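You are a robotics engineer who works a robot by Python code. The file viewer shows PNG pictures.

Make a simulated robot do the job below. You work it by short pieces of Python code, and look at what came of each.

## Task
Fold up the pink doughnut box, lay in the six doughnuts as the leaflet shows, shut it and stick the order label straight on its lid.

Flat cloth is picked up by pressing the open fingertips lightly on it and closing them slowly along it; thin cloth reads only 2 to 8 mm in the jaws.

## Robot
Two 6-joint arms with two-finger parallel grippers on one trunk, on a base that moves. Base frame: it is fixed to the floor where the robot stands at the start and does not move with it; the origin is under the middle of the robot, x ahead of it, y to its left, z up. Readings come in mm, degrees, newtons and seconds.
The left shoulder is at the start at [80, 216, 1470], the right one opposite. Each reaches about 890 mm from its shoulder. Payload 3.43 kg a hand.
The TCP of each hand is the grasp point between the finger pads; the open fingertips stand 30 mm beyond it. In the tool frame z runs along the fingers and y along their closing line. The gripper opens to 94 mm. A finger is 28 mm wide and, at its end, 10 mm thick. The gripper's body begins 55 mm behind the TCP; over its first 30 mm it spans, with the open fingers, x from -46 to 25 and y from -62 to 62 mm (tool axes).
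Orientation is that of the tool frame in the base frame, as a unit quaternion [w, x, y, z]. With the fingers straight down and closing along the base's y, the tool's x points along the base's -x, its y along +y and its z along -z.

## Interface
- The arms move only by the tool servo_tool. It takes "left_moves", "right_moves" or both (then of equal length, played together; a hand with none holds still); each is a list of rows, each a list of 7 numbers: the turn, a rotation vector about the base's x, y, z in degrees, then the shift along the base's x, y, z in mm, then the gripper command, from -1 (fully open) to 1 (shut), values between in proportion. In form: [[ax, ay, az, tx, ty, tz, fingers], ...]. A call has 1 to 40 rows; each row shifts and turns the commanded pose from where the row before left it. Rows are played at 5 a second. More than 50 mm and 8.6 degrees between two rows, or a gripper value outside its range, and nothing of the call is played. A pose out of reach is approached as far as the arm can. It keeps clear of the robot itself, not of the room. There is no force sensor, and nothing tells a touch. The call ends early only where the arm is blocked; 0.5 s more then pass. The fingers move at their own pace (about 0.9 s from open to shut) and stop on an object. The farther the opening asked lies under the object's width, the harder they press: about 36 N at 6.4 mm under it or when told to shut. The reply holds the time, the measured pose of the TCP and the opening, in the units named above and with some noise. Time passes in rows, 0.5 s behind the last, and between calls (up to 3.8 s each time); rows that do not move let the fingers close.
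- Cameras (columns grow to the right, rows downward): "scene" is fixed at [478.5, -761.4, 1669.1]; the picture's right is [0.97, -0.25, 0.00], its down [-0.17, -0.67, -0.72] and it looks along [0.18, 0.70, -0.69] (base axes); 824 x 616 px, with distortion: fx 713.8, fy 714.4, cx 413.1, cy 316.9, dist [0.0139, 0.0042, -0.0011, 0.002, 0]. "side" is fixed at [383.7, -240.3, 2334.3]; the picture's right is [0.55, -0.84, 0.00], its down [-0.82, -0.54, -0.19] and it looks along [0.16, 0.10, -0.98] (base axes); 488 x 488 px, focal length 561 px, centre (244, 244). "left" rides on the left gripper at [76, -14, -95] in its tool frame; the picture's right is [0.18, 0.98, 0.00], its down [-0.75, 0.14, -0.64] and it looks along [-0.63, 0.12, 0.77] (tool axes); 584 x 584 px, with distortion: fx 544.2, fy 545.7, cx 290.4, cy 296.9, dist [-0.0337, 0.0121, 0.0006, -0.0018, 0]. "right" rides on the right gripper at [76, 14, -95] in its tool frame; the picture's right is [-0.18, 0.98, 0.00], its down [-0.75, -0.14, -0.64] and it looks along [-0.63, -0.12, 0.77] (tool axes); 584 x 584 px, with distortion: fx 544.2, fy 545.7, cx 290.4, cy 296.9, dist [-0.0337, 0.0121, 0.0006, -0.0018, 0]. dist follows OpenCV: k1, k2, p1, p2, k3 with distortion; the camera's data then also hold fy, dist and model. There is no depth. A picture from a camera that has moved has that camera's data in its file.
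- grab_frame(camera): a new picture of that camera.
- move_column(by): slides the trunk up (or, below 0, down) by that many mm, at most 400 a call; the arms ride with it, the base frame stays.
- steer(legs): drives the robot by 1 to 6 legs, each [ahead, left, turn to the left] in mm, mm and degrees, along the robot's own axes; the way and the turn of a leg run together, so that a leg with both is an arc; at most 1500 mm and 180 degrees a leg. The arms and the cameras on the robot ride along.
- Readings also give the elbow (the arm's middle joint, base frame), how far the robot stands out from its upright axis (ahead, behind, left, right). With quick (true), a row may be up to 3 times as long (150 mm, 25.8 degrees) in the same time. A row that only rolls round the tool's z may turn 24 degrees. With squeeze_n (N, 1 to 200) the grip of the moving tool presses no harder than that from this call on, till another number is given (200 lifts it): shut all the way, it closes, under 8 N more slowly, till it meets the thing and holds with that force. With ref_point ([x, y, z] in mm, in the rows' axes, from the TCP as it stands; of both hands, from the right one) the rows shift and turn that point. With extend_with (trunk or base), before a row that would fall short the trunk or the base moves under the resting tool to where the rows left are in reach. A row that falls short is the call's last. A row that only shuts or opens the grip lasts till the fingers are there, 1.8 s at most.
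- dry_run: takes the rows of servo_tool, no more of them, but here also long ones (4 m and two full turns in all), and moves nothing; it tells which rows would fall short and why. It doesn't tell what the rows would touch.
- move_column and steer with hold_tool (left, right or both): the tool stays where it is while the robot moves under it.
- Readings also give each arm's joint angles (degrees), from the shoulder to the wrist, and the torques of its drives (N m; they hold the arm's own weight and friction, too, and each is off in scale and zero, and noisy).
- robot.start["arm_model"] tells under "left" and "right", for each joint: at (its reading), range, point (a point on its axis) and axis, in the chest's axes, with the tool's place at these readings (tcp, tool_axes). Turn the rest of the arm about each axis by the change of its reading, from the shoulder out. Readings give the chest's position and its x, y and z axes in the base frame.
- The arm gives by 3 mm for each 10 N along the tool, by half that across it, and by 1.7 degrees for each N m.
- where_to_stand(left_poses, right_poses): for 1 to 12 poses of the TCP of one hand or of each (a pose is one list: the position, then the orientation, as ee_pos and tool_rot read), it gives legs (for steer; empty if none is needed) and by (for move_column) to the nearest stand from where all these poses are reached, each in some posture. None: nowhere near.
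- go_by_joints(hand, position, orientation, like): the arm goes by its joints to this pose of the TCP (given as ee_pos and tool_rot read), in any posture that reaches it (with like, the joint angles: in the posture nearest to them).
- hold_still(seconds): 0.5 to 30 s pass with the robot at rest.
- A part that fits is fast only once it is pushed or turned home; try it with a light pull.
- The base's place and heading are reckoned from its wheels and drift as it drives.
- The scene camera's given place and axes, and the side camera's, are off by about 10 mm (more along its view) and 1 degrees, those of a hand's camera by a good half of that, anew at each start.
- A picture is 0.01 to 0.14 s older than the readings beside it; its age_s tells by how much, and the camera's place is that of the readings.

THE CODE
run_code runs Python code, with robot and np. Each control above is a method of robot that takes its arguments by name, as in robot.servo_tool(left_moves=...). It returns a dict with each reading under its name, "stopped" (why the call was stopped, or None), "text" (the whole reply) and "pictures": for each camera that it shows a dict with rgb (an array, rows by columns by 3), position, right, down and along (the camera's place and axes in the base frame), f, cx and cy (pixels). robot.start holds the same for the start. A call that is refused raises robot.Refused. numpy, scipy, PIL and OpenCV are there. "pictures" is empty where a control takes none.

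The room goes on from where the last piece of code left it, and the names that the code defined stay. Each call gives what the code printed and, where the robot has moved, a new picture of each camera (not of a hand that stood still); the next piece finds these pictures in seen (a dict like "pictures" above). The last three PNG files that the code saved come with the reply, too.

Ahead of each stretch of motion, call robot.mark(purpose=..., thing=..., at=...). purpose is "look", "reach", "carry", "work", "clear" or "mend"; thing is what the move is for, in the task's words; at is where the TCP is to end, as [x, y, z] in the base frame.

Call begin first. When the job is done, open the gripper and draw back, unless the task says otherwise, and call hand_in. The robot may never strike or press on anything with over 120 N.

Request:
begin()

```text
The code runs in /workdir/runs/start0.
t: 0.0
left_ee_pos: [439.7, 137.0, 999.0]
left_tool_rot: [0.0, 0.001, 1.0, 0.0]
left_gripper_width: 94.0
left_joint angles: [-12.2, 4.0, 0.0, 109.8, 0.0, -113.8, 12.2]
left_joint torques: [-0.06, 10.67, -0.88, 5.8, -0.03, -0.01, -0.15]
left_elbow: [139.8, 203.8, 1112.4]
right_ee_pos: [473.9, -278.4, 1000.1]
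right_tool_rot: [0.0, 0.0, 1.0, 0.0]
right_gripper_width: 93.9
right_joint angles: [9.1, 8.7, 0.0, 104.0, 0.0, -112.6, -9.1]
right_joint torques: [-1.06, 10.89, -0.23, 5.39, 0.1, 0.02, 0.11]
right_elbow: [169.6, -231.0, 1118.9]
trunk travel left (down, up): [-801.0, 39.0]
robot x, y, heading: [-0.1, 0.7, 0.1]
stands out: [520.0, 332.0, 304.0, 341.0]
chest position: [-0.3, -0.9, 1469.5]
chest axes: [[1.0, 0.0, -0.0002], [0.0, 1.0, 0.0], [0.0002, 0.0, 1.0]]
at 0 s; pictures: scene, right, left, side
```

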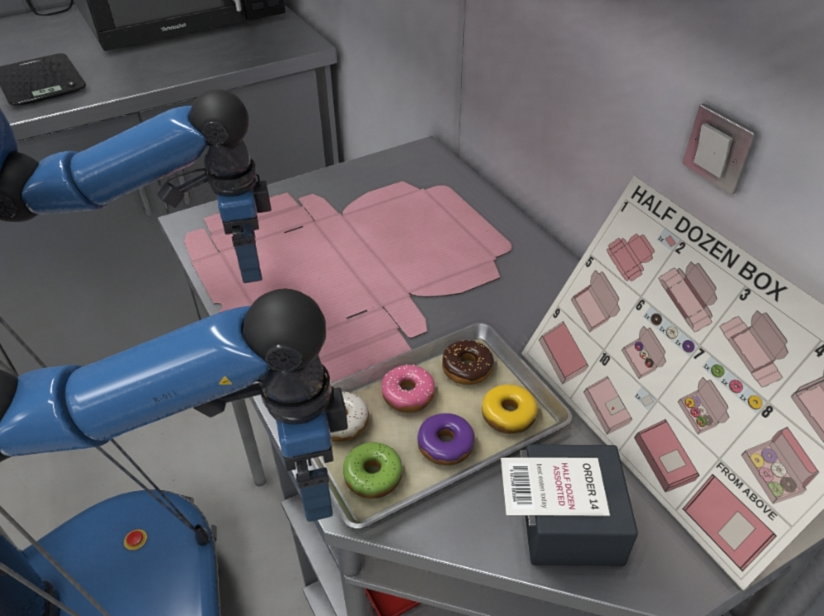

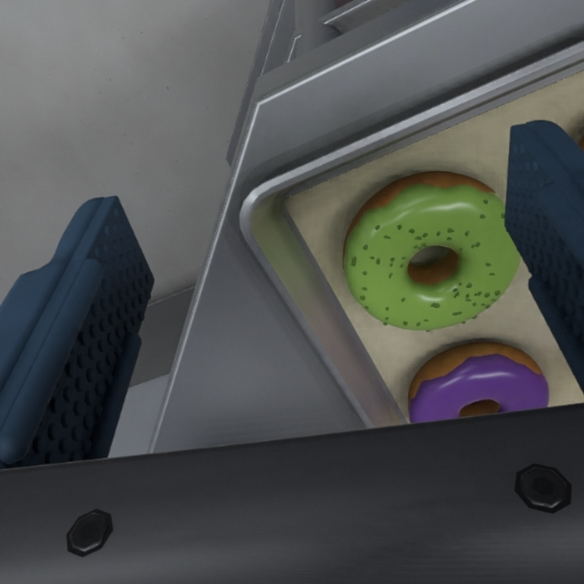

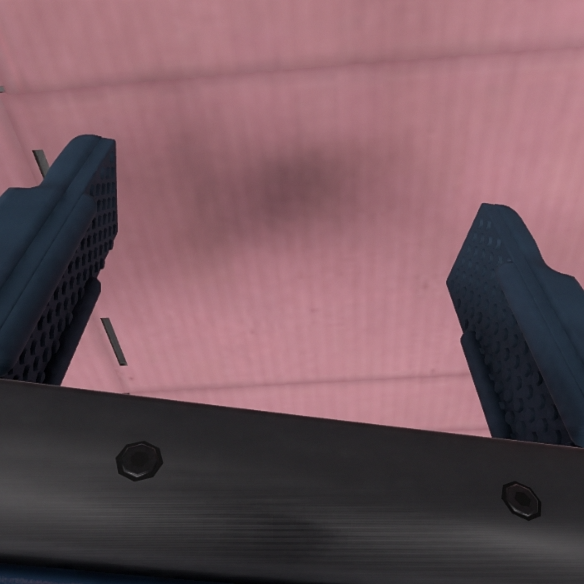

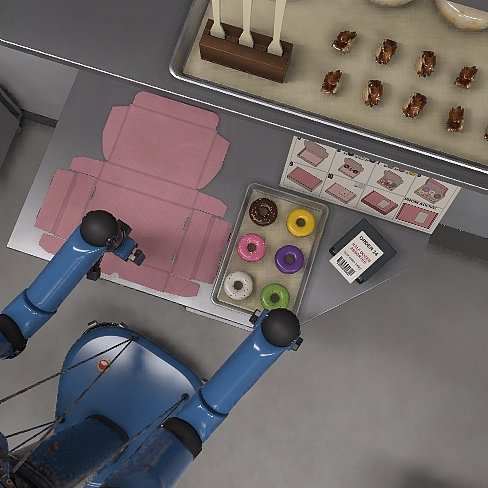

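```python
from PIL import Image
import cv2, os
print(robot.start.keys())
P=robot.start['pictures']
for k,v in P.items():
    print(k,{a:(b if a!='rgb' else b.shape) for a,b in v.items()})
print(robot.start['arm_model'])
def crop(img,box,s,name):
    im=Image.fromarray(img).crop(box); im=im.resize((int(im.width*s),int(im.height*s)),Image.LANCZOS); im.save(name)
crop(P['scene']['rgb'],(520,170,824,600),3.2,'a.png')
crop(P['scene']['rgb'],(150,140,560,440),3,'b.png')
crop(P['side']['rgb'],(0,60,488,350),3,'c.png')
```

```text
dict_keys(['stopped', 'text', 't', 'left_ee_pos', 'left_tool_rot', 'left_gripper_width', 'left_joint angles', 'left_joint torques', 'left_elbow', 'right_ee_pos', 'right_tool_rot', 'right_gripper_width', 'right_joint angles', 'right_joint torques', 'right_elbow', 'trunk travel left (down, up)', 'robot x, y, heading', 'stands out', 'chest position', 'chest axes', 'pictures', 'arm_model'])
scene {'position': array([ 478.5, -761.4, 1669.1]), 'right': array([ 0.9681, -0.2507,  0.    ]), 'down': array([-0.1738, -0.671 , -0.7208]), 'along': array([ 0.1807,  0.6978, -0.6932]), 'f': 713.8, 'cx': 413.1, 'cy': 316.9, 'fy': 714.4, 'dist': array([ 0.0139,  0.0042, -0.0011,  0.002 ,  0.    ]), 'model': 'radial', 'age_s': 0.096, 'rgb': (616, 824, 3)}
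right {'position': array([ 398.1, -264.2, 1094.1]), 'right': array([ 1.848e-01,  9.828e-01, -8.000e-04]), 'down': array([ 0.7539, -0.1412,  0.6417]), 'along': array([ 0.6305, -0.1192, -0.767 ]), 'f': 544.2, 'cx': 290.4, 'cy': 296.9, 'fy': 545.7, 'dist': array([-0.0337,  0.0121,  0.0006, -0.0018,  0.    ]), 'model': 'radial', 'age_s': 0.119, 'rgb': (584, 584, 3)}
left {'position': array([ 362. ,  123.8, 1094.9]), 'right': array([-1.838e-01,  9.830e-01, -3.000e-04]), 'down': array([0.7534, 0.1411, 0.6422]), 'along': array([ 0.6313,  0.1178, -0.7665]), 'f': 544.2, 'cx': 290.4, 'cy': 296.9, 'fy': 545.7, 'dist': array([-0.0337,  0.0121,  0.0006, -0.0018,  0.    ]), 'model': 'radial', 'age_s': 0.109, 'rgb': (584, 584, 3)}
side {'position': array([ 383.7, -240.3, 2334.3]), 'right': array([ 0.5461, -0.8377,  0.    ]), 'down': array([-0.8222, -0.536 , -0.1914]), 'along': array([ 0.1604,  0.1046, -0.9815]), 'f': 561.4, 'cx': 244.0, 'cy': 244.0, 'age_s': 0.093, 'rgb': (488, 488, 3)}
{'left': {'at': [-12.21, 4.04, 0.0, 109.76, 0.0, -113.8, 12.21], 'range': [[-107.0, 107.0], [-66.0, 124.0], [0.0, 0.0], [2.0, 147.0], [-164.0, 164.0], [-115.0, 115.0], [-172.0, 172.0]], 'point': [[79.7, 215.7, 102.1], [79.7, 215.7, 0.2], [87.2, 214.0, -108.2], [140.8, 202.4, -358.7], [246.3, 179.6, -351.5], [439.4, 137.8, -264.3], [439.4, 137.8, -334.3]], 'axis': [[-0.0002, 0.0, 1.0], [-0.2115, -0.9774, 0.0], [0.0, 0.0, 0.0], [-0.2115, -0.9774, 0.0], [-0.8942, 0.1935, -0.4038], [-0.2115, -0.9774, 0.0], [-0.0002, 0.0, 1.0]], 'slides': [False, False, False, False, False, False, False], 'tcp': [439.4, 137.8, -469.3], 'tool_axes': [[-1.0, 0.0, -0.0002], [0.0, 1.0, 0.0], [0.0002, 0.0, -1.0]]}, 'right': {'at': [9.08, 8.68, 0.0, 103.96, -0.01, -112.63, -9.07], 'range': [[-107.0, 107.0], [-66.0, 124.0], [0.0, 0.0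], [2.0, 147.0], [-164.0, 164.0], [-115.0, 115.0], [-172.0, 172.0]], 'point': [[79.7, -215.6, 102.1], [79.7, -215.6, 0.2], [95.9, -218.2, -107.3], [169.9, -230.0, -352.5], [276.6, -247.0, -347.5], [473.4, -278.5, -264.3], [473.4, -278.5, -334.3]], 'axis': [[0.0002, 0.0, -1.0], [-0.1577, -0.9875, 0.0], [0.0, 0.0, 0.0], [-0.1577, -0.9875, 0.0], [0.9113, -0.1456, 0.3851], [-0.1578, -0.9875, 0.0001], [0.0003, -0.0001, -1.0]], 'slides': [False, False, False, False, False, False, False], 'tcp': [473.4, -278.5, -469.3], 'tool_axes': [[-1.0, 0.0001, -0.0003], [0.0001, 1.0, -0.0001], [0.0003, -0.0001, -1.0]]}}
at 0 s; pictures: a.png, b.png, c.png
```

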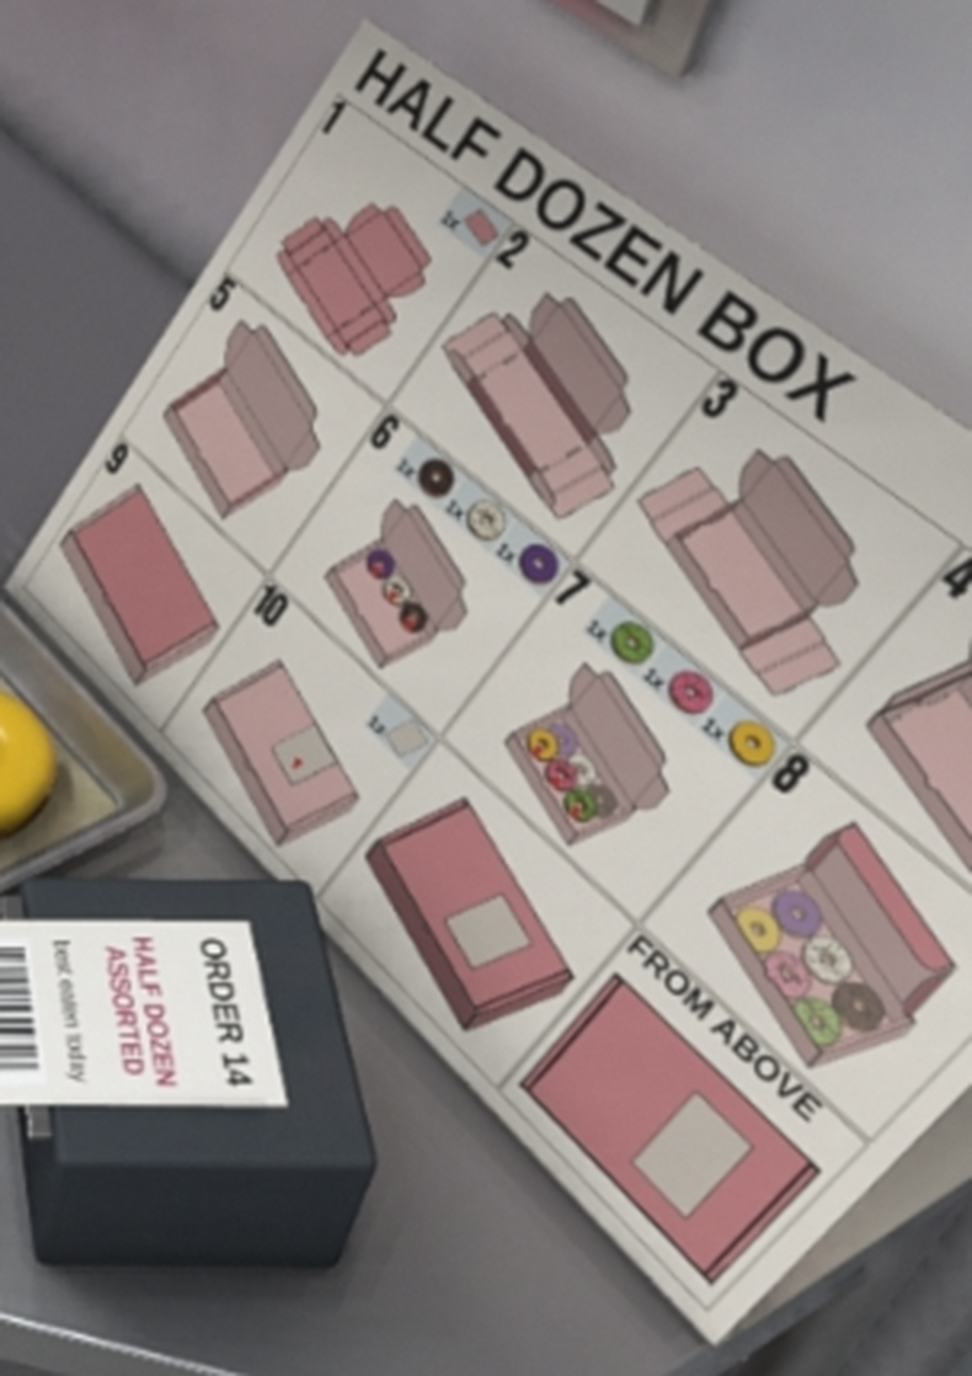

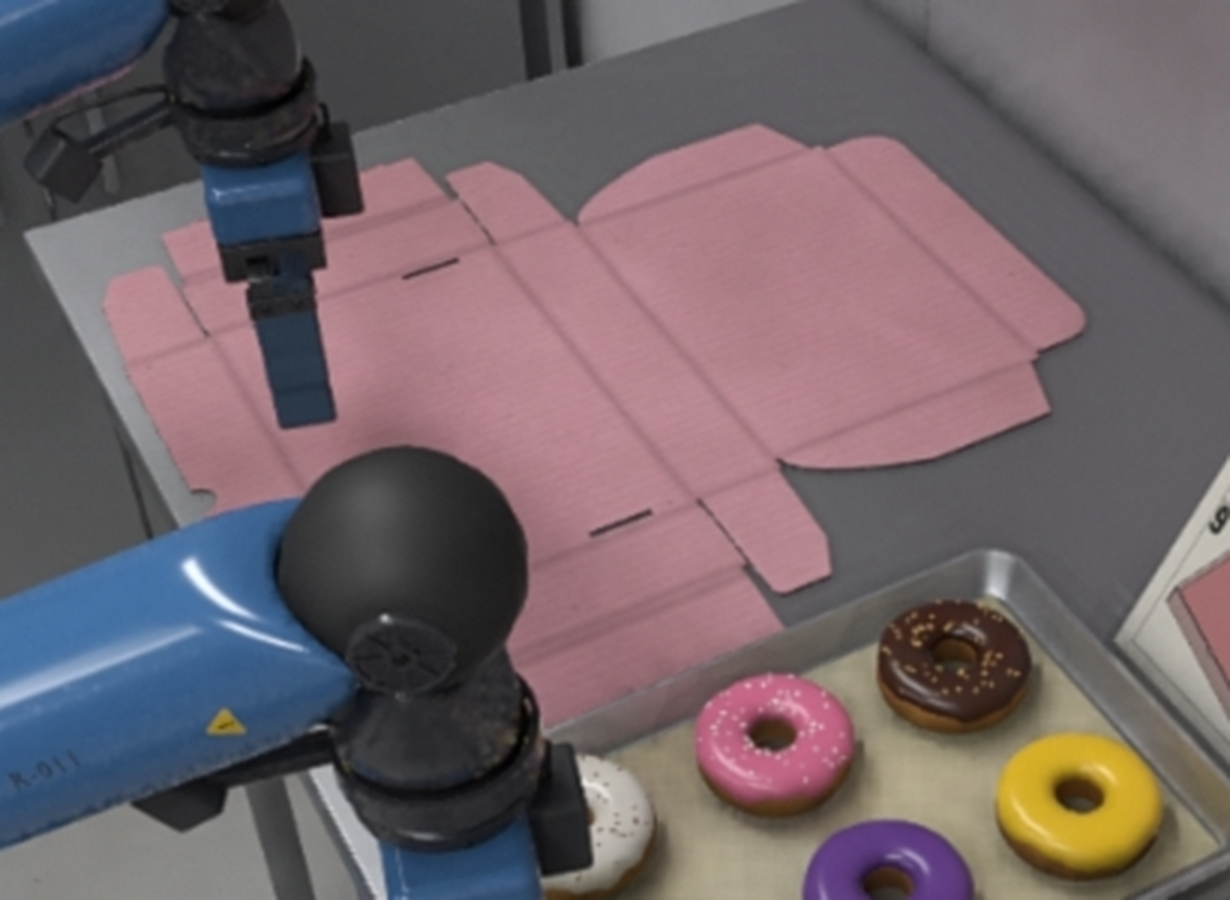

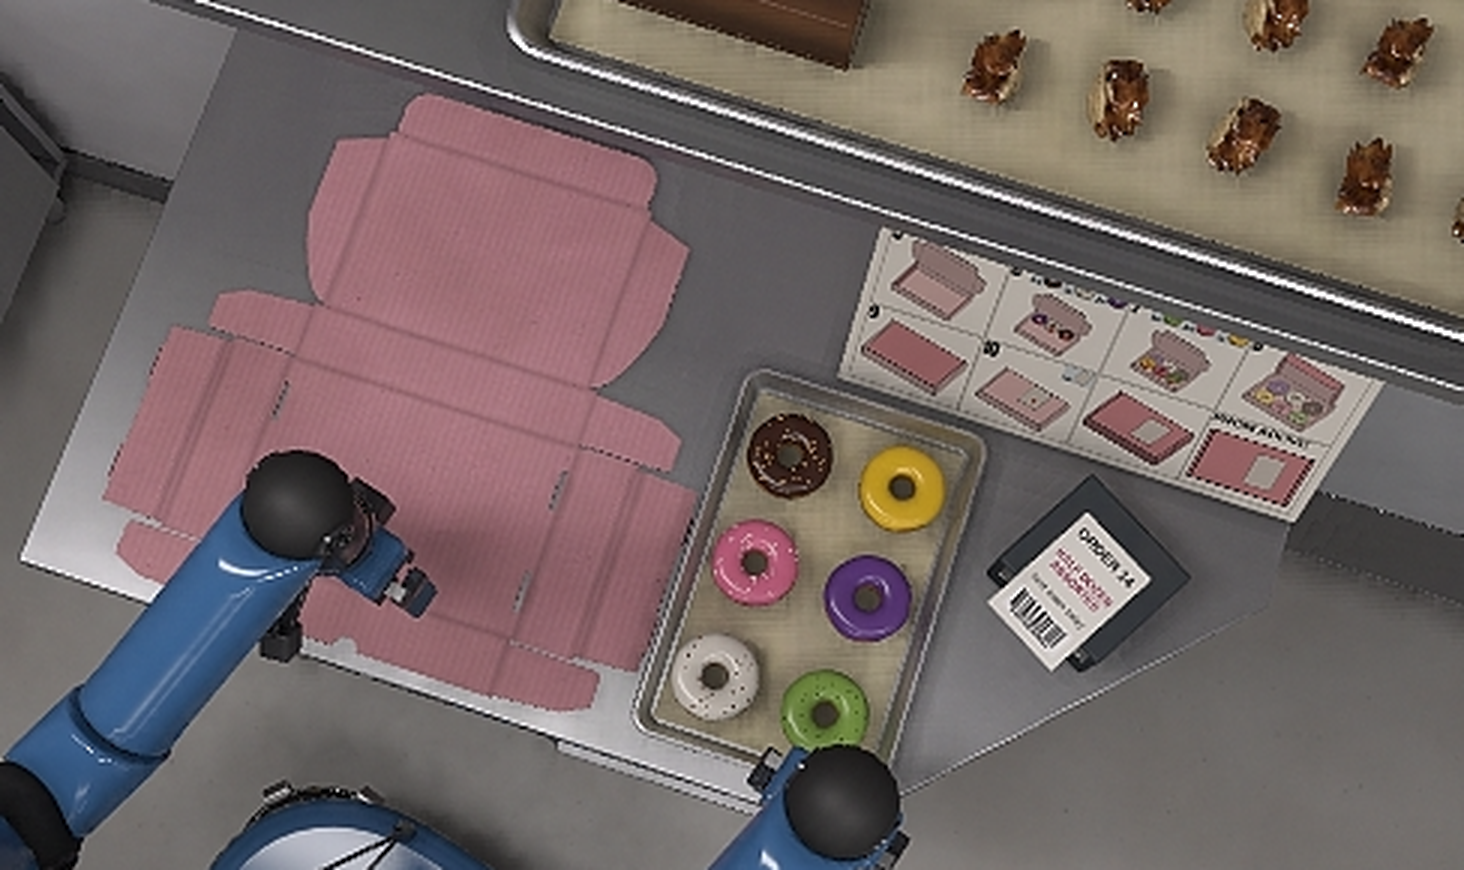

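```python
import time
def avg(cam,n=8):
    fr=[robot.grab_frame(camera=cam) for _ in range(n)]
    p=dict(fr[-1]['pictures'][cam])
    p['rgb']=np.mean([f['pictures'][cam]['rgb'].astype(float) for f in fr],0).round().astype(np.uint8)
    return p
t0=time.time()
S0={c:avg(c,8) for c in ['scene','side','left','right']}
print(time.time()-t0)
r=robot.grab_frame(camera='scene'); print(r['text'])
def Kd(p):
    K=np.array([[p['f'],0,p['cx']],[0,p.get('fy',p['f']),p['cy']],[0,0,1.]])
    return K,np.array(p.get('dist',np.zeros(5)),float)
def Rm(p): return np.array([p['right'],p['down'],p['along']],float)
def ray(p,uv):
    K,d=Kd(p); uv=np.array(uv,float).reshape(-1,1,2)
    n=cv2.undistortPoints(uv,K,d).reshape(-1,2)
    v=np.c_[n,np.ones(len(n))]@Rm(p)
    return v/np.linalg.norm(v,axis=1,keepdims=True)
def onz(p,uv,z):
    v=ray(p,uv); o=np.array(p['position'])
    return o+v*((z-o[2])/v[:,2])[:,None]
def proj(p,X):
    K,d=Kd(p); X=np.array(X,float).reshape(-1,3)
    c=(X-np.array(p['position']))@Rm(p).T
    uv,_=cv2.projectPoints(c,np.zeros(3),np.zeros(3),K,d)
    return uv.reshape(-1,2)
def tri(ps,uvs):
    A=np.zeros((3,3));b=np.zeros(3);L=[]
    for p,uv in zip(ps,uvs):
        v=ray(p,uv)[0];o=np.array(p['position']);M=np.eye(3)-np.outer(v,v);A+=M;b+=M@o;L.append((M,o))
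    X=np.linalg.solve(A,b)
    return X,[np.linalg.norm(M@(X-o)) for M,o in L]
np.set_printoptions(precision=1,suppress=True,linewidth=160)
crop(S0['scene']['rgb'],(590,190,824,410),6,'a.png')
crop(S0['scene']['rgb'],(520,290,750,510),6,'b.png')
crop(S0['scene']['rgb'],(620,380,824,600),6,'c.png')
```

```text
79.16850519180298
taken
at 0 s; pictures: a.png, b.png, c.png
```

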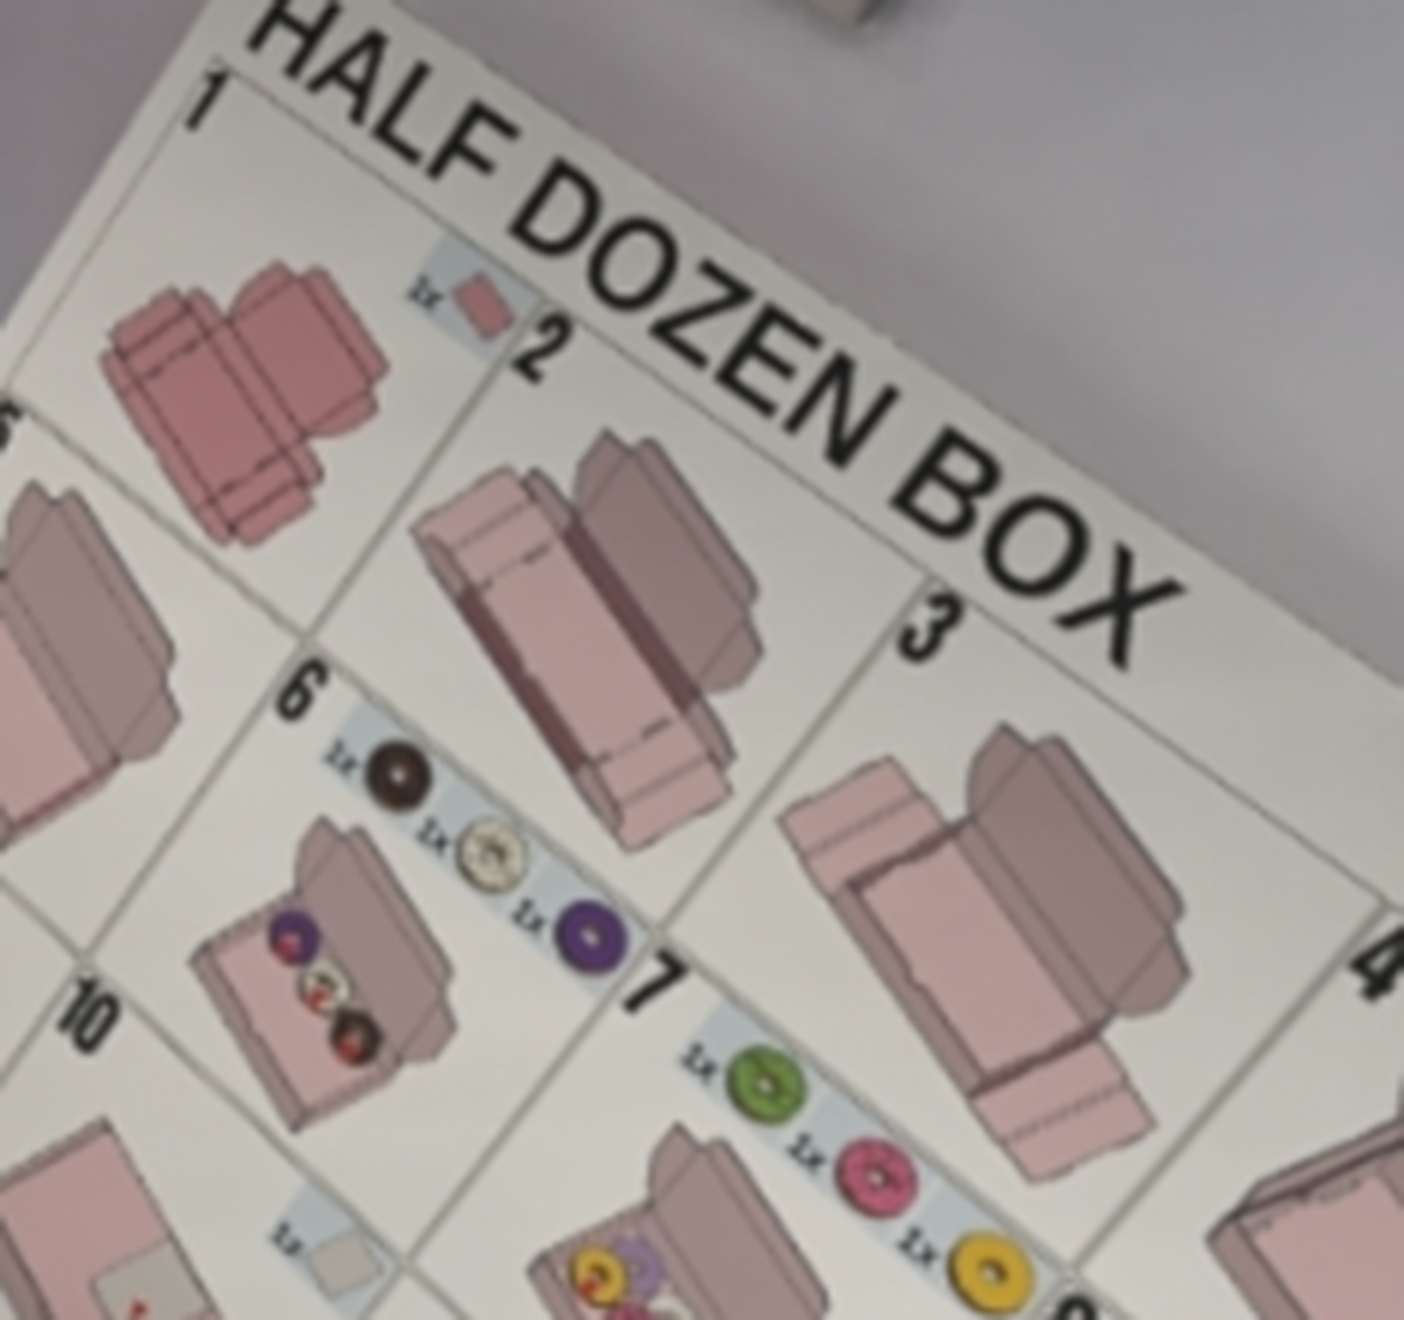

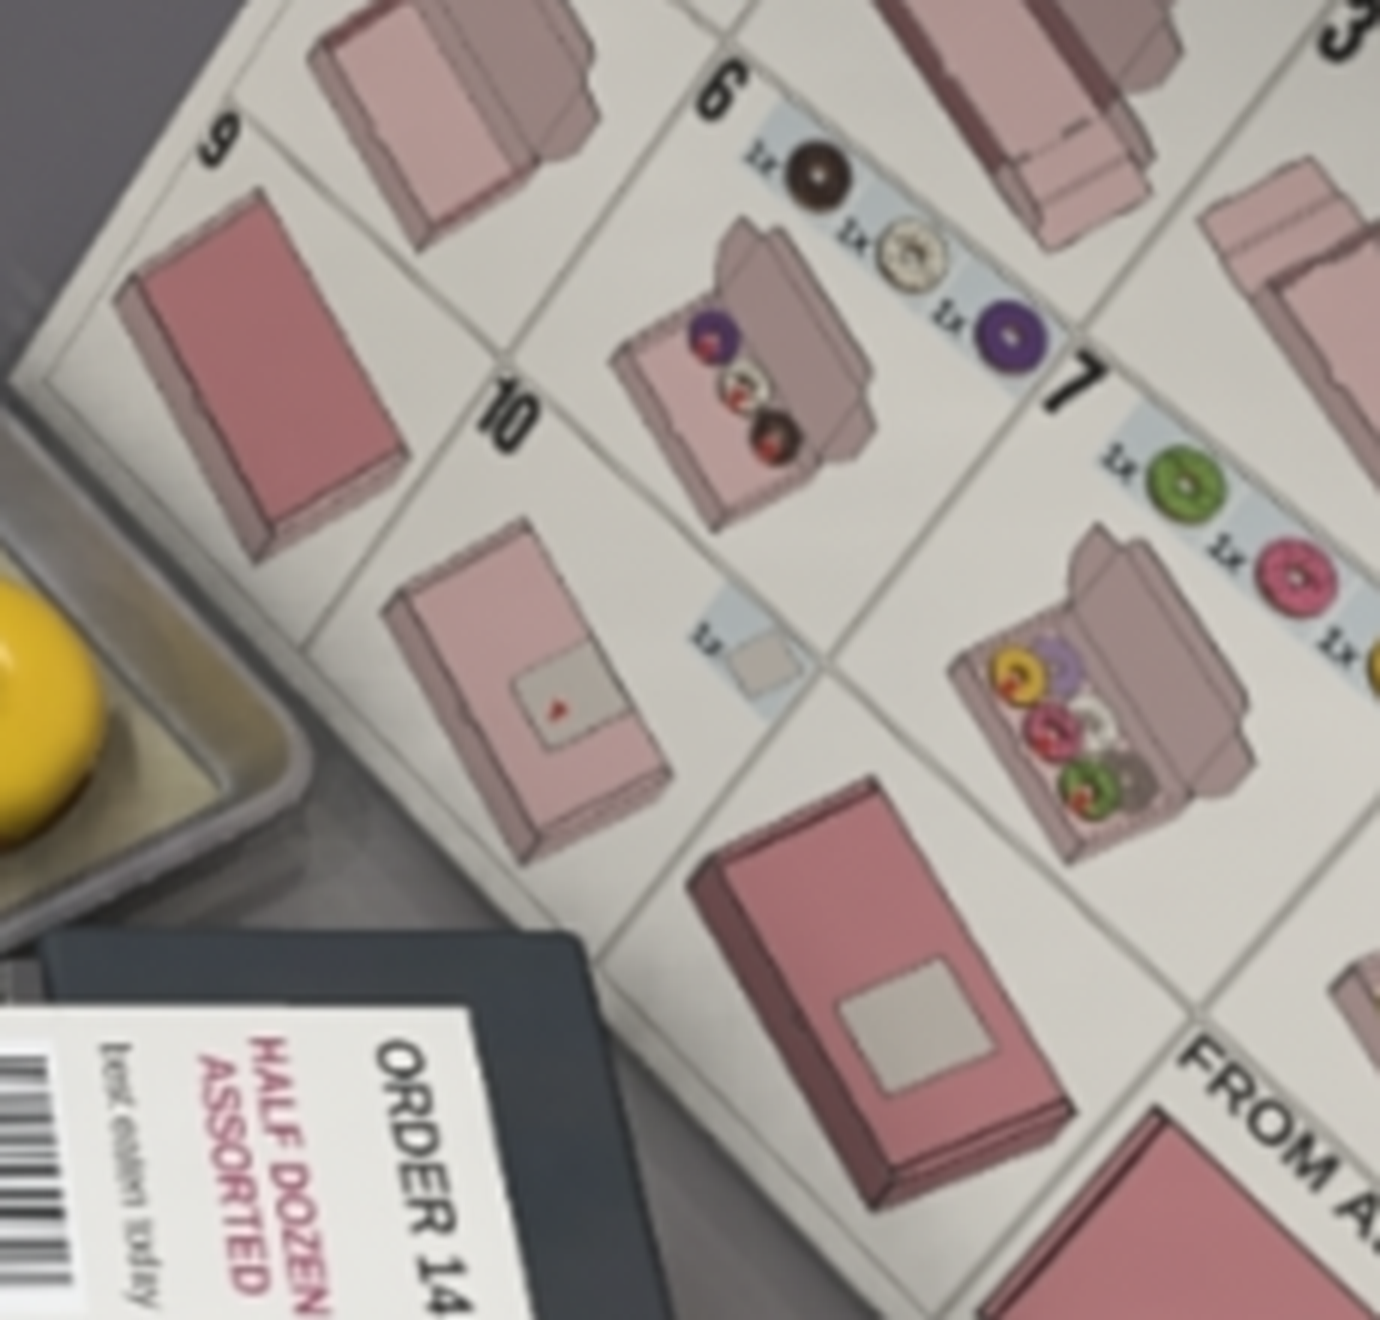

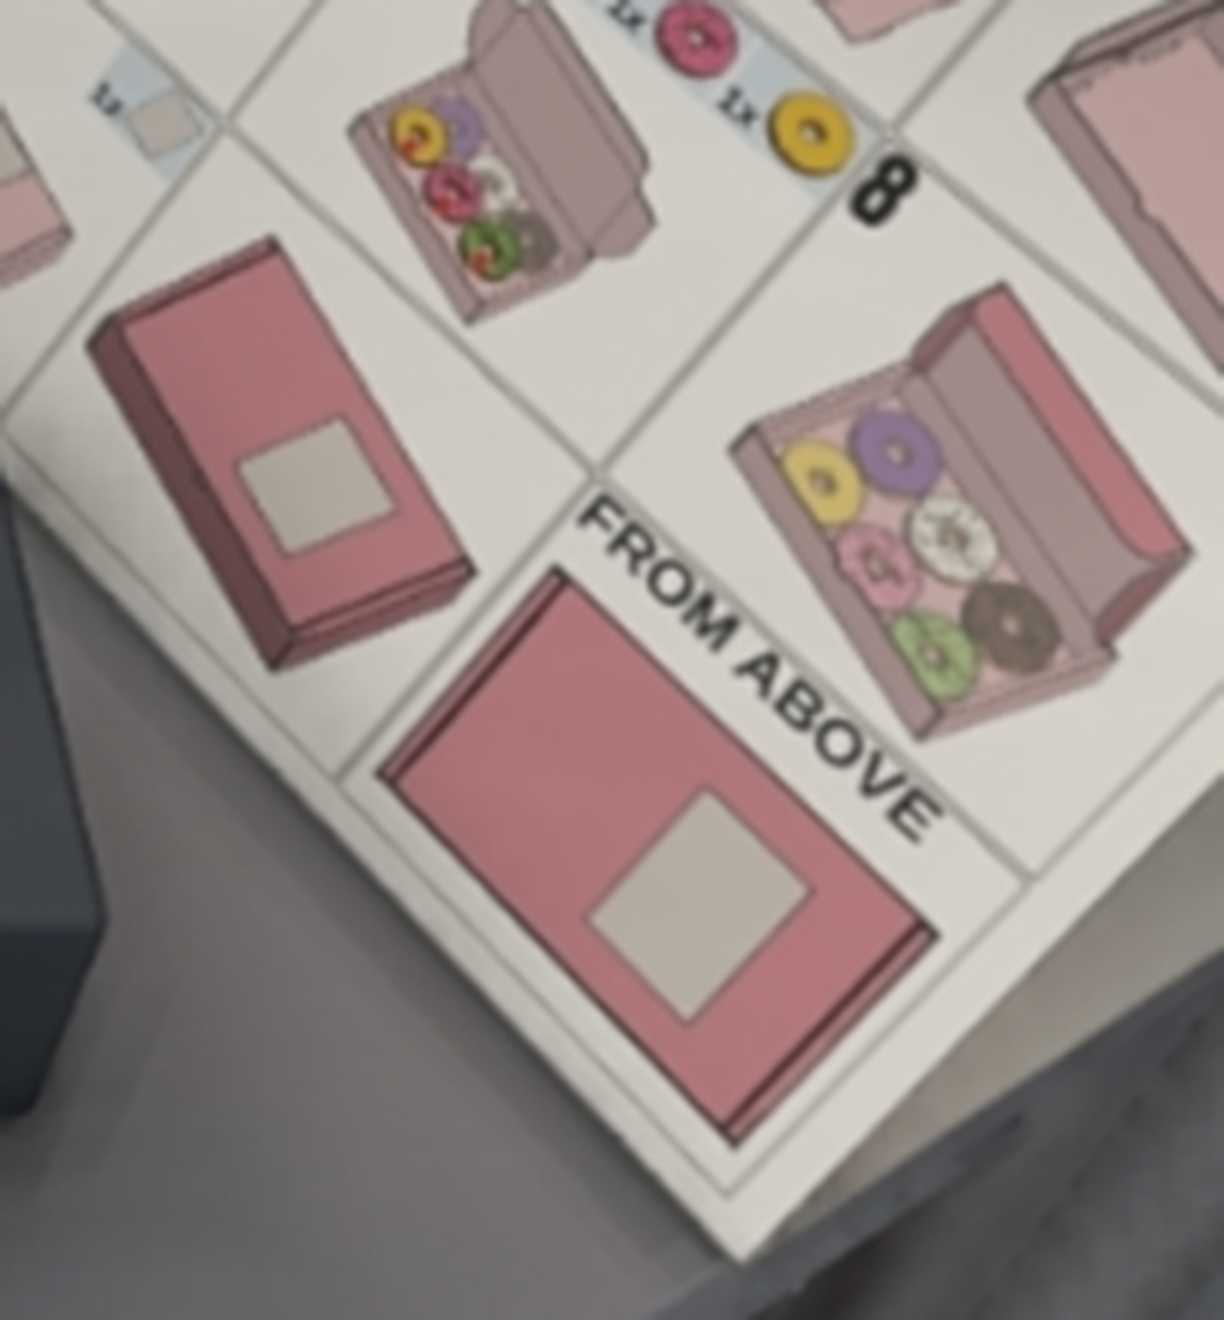

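```python
def cropg(img,box,s,name,step=10):
    x0,y0,x1,y1=box
    im=cv2.resize(img[y0:y1,x0:x1],None,fx=s,fy=s,interpolation=cv2.INTER_CUBIC).copy()
    for x in range((x0//step+1)*step,x1,step):
        X=int((x-x0+.5)*s); cv2.line(im,(X,0),(X,8),(255,255,0),1); 
        if x%(2*step)==0: cv2.putText(im,str(x),(X-12,20),0,0.4,(255,255,0),1)
    for y in range((y0//step+1)*step,y1,step):
        Y=int((y-y0+.5)*s); cv2.line(im,(0,Y),(8,Y),(255,255,0),1)
        if y%(2*step)==0: cv2.putText(im,str(y),(10,Y+4),0,0.4,(255,255,0),1)
    Image.fromarray(im).save(name)
cropg(S0['scene']['rgb'],(150,130,530,420),4,'a.png')
cropg(S0['side']['rgb'],(0,70,260,330),5,'b.png')
cropg(S0['left']['rgb'],(0,0,584,584),2,'c.png',20)
```

```text
at 0 s; pictures: a.png, b.png, c.png
```

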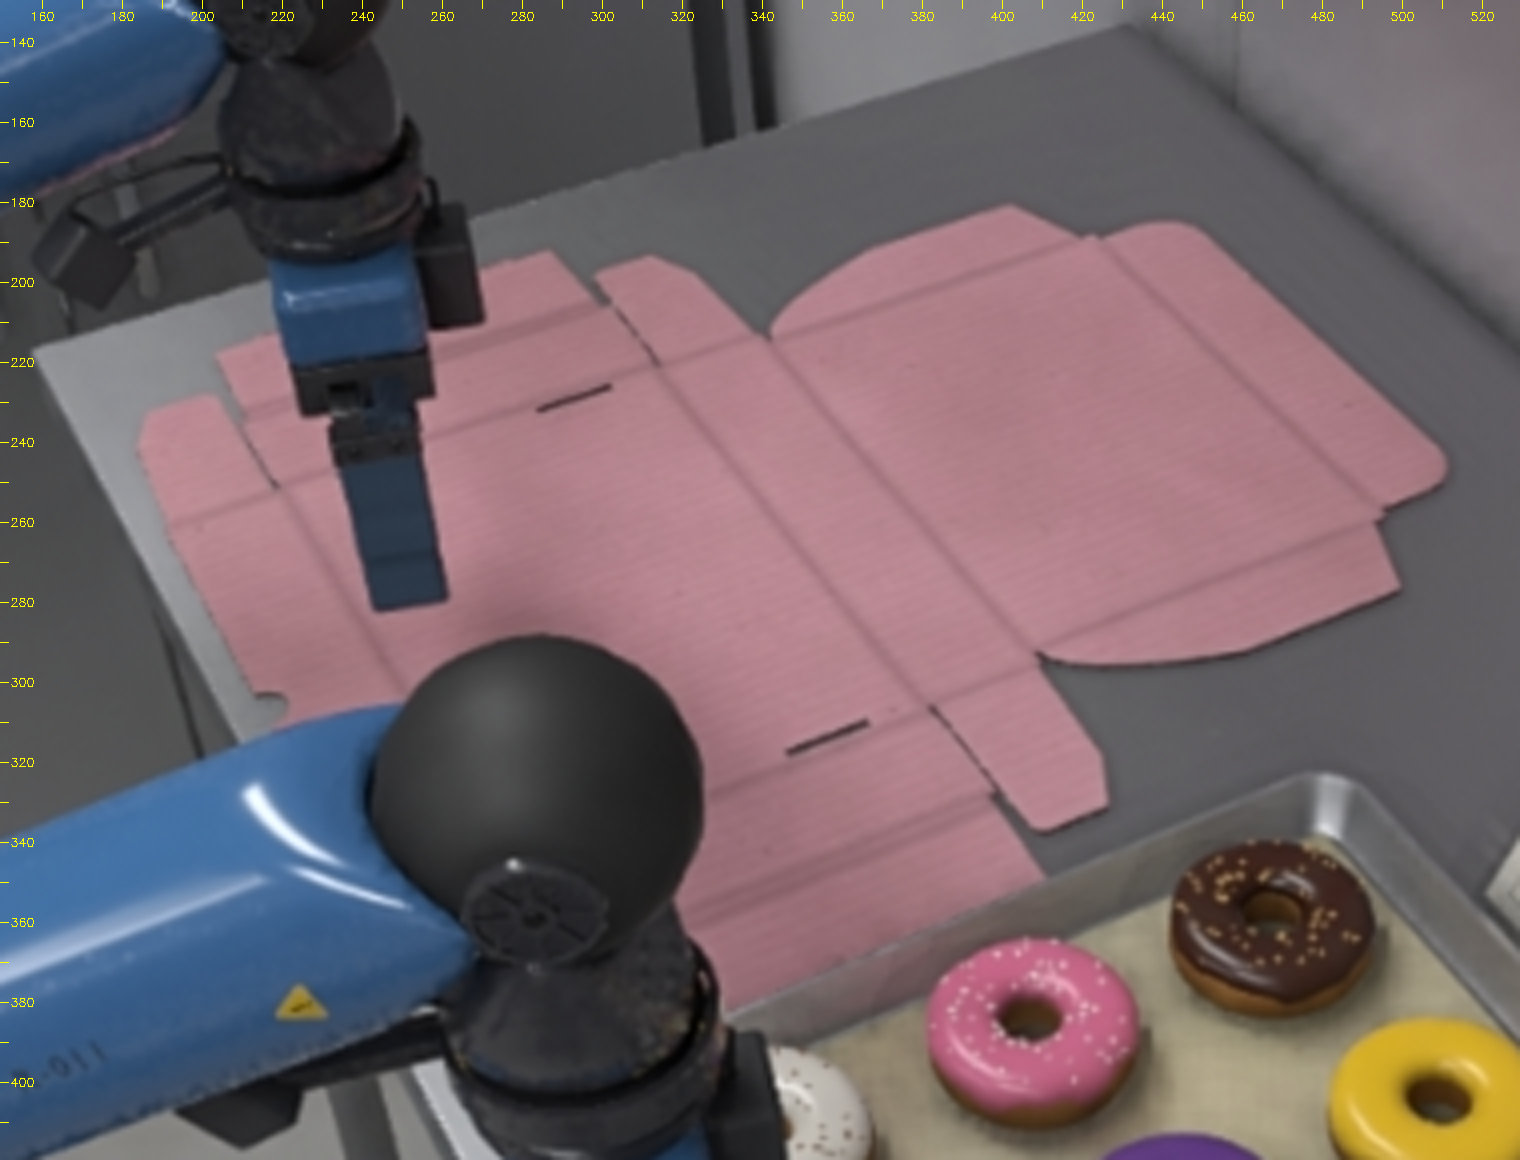

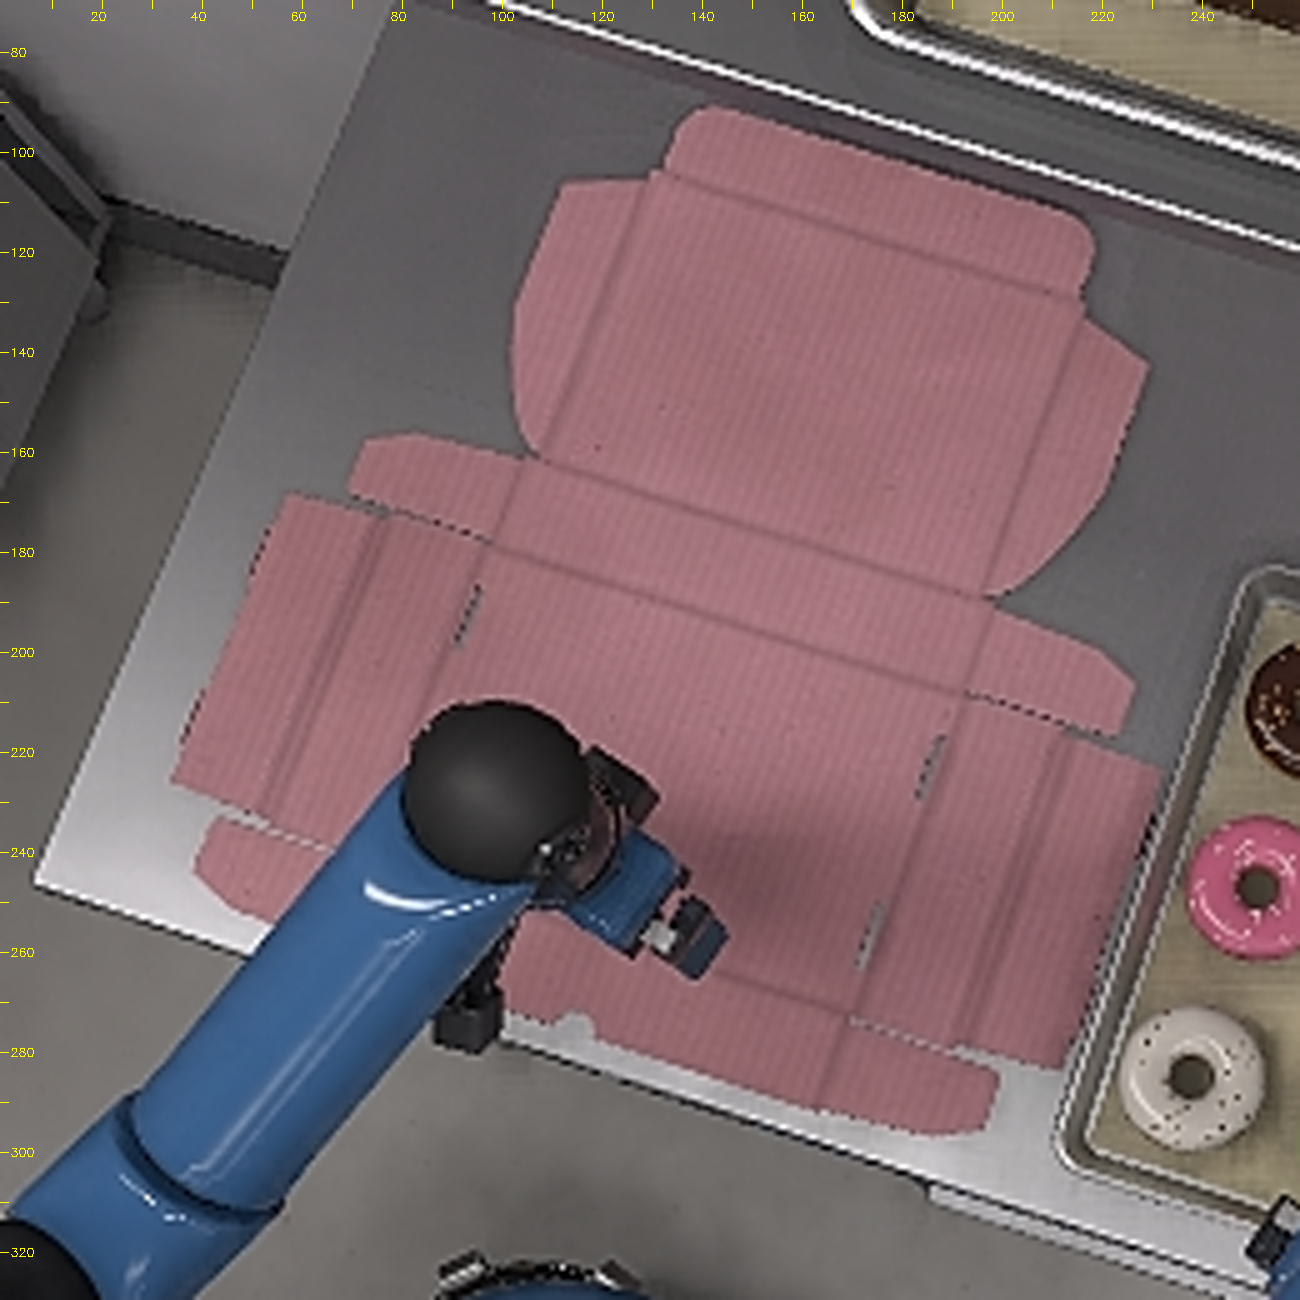

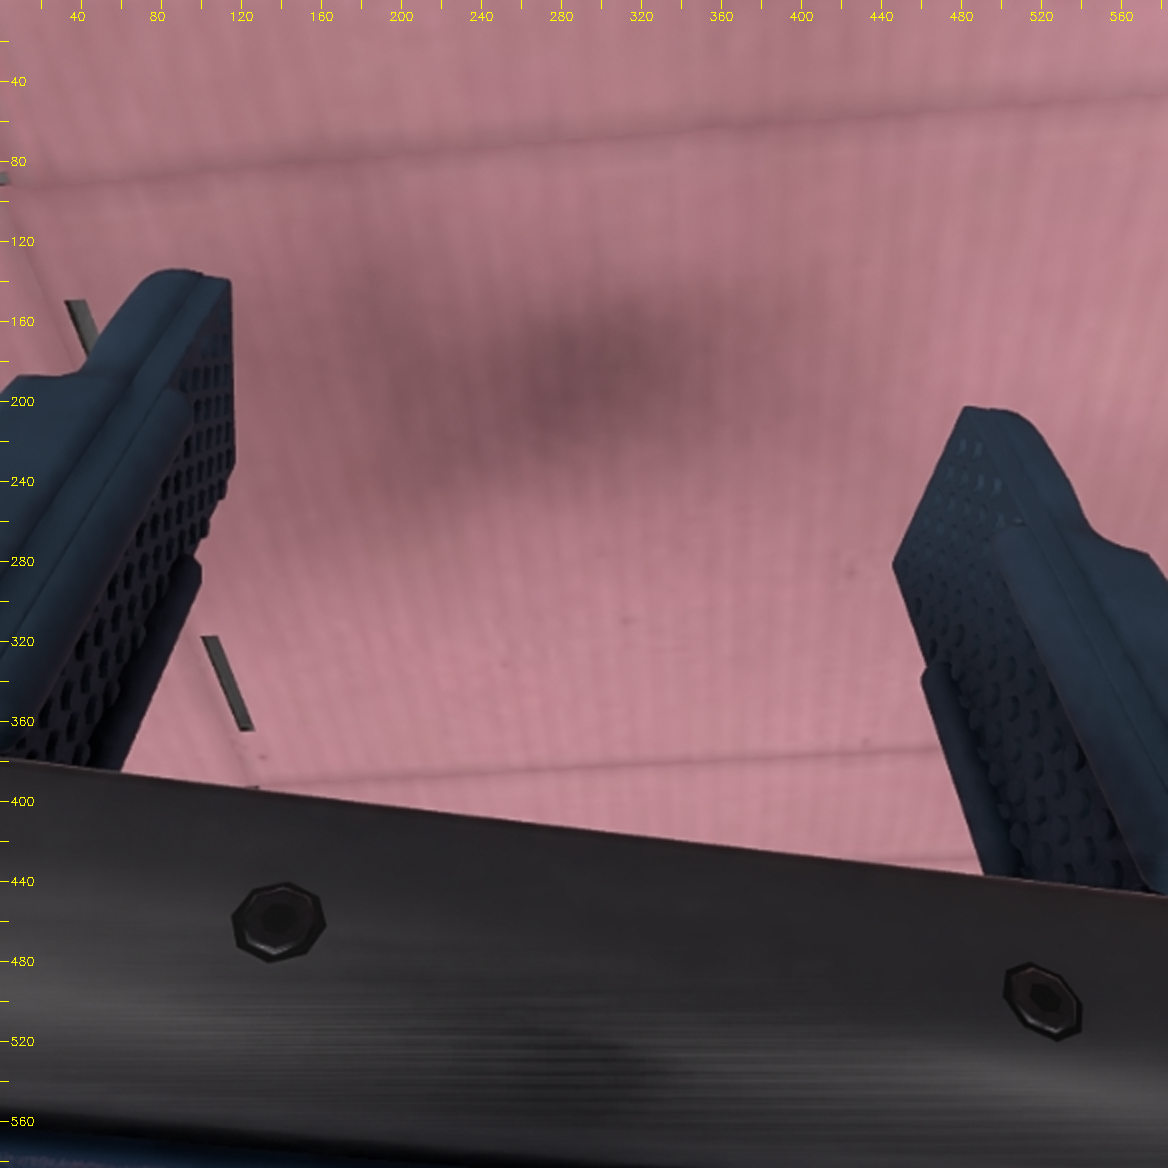

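```python
sc=lambda X,Y:(150+X/4-.5,130+Y/4-.5)
sd=lambda X,Y:(X/5-.5,70+Y/5-.5)
lf=lambda X,Y:(X/2-.5,Y/2-.5)
OBS={
'sRBn':{'scene':sc(787,752),'side':sd(920,799),'left':lf(210,636)},
'sRBf':{'scene':sc(868,722),'side':sd(942,735),'left':lf(246,730)},
'sLBn':{'scene':sc(538,410),'side':sd(457,646)},
'sLBf':{'scene':sc(611,386),'side':sd(479,586)},
'sRFn':{'side':sd(860,968),'left':lf(75,300)},
'cBR':{'scene':sc(930,706),'side':sd(965,692)},
'cBL':{'scene':sc(660,366),'side':sd(490,542)},
'hR':{'scene':sc(1038,652),'side':sd(985,597)},
'hL':{'scene':sc(770,340),'side':sd(540,457)},
'lL':{'scene':sc(1095,236),'side':sd(651,171)},
'lR':{'scene':sc(1384,514),'side':sd(1084,303)},
'wL':{'scene':sc(1010,205),'side':sd(562,184)},
'wR':{'scene':sc(1400,589),'side':sd(1149,366)},
'tFL':{'scene':sc(33,349),'side':sd(35,881)},
'eBR1':{'scene':sc(1108,804),'side':sd(1135,686)},
'eBR2':{'scene':sc(1040,831),'side':sd(1119,736)},
'eBL1':{'scene':sc(651,255),'side':sd(364,440)},
'eBL2':{'scene':sc(595,273),'side':sd(348,494)},
'iLB':{'scene':sc(551,250),'side':sd(288,492)},
'iLF':{'scene':sc(216,355),'side':sd(171,780)},
}
for k,o in OBS.items():
    X,e=tri([S0[c] for c in o],list(o.values())); print(k,X,np.array(e))
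cropg(S0['scene']['rgb'],(290,300,660,590),4,'a.png')
cropg(S0['side']['rgb'],(190,120,470,340),5,'b.png')
cropg(S0['right']['rgb'],(0,0,584,584),2,'c.png',20)
```

```text
sRBn [574.2  65.3 876.6] [7.6 9.2 4.1]
sRBf [609.5  74.7 876.6] [7.4 9.5 4.3]
sLBn [508.  334.8 859. ] [5.4 5.4]
sLBf [542.8 344.7 859. ] [6.2 6.2]
sRFn [473.   42.7 892.9] [1.3 1.3]
cBR [638.3  87.4 862.9] [6.8 6.8]
cBL [567.  354.3 859.1] [6.8 6.8]
hR [689.  107.9 863.5] [7.4 7.4]
hL [621.2 359.  861.2] [6.7 6.7]
lL [793.6 405.1 860.9] [7.8 7.8]
lR [859.2 155.6 865.7] [7.4 7.4]
wL [759.4 442.4 861.2] [7.4 7.4]
wR [848.1 104.8 866.6] [7.8 7.8]
tFL [278.9 449.7 854.5] [5.4 5.4]
eBR1 [692.3  11.4 865.3] [8.3 8.3]
eBR2 [663.4   3.5 865.5] [7.3 7.3]
eBL1 [576.8 447.1 859.2] [7. 7.]
eBL2 [547.  434.9 861.7] [7.4 7.4]
iLB [529.4 464.5 858.9] [6.7 6.7]
iLF [363.6 421.9 855.1] [5.8 5.8]
at 0 s; pictures: a.png, b.png, c.png
```

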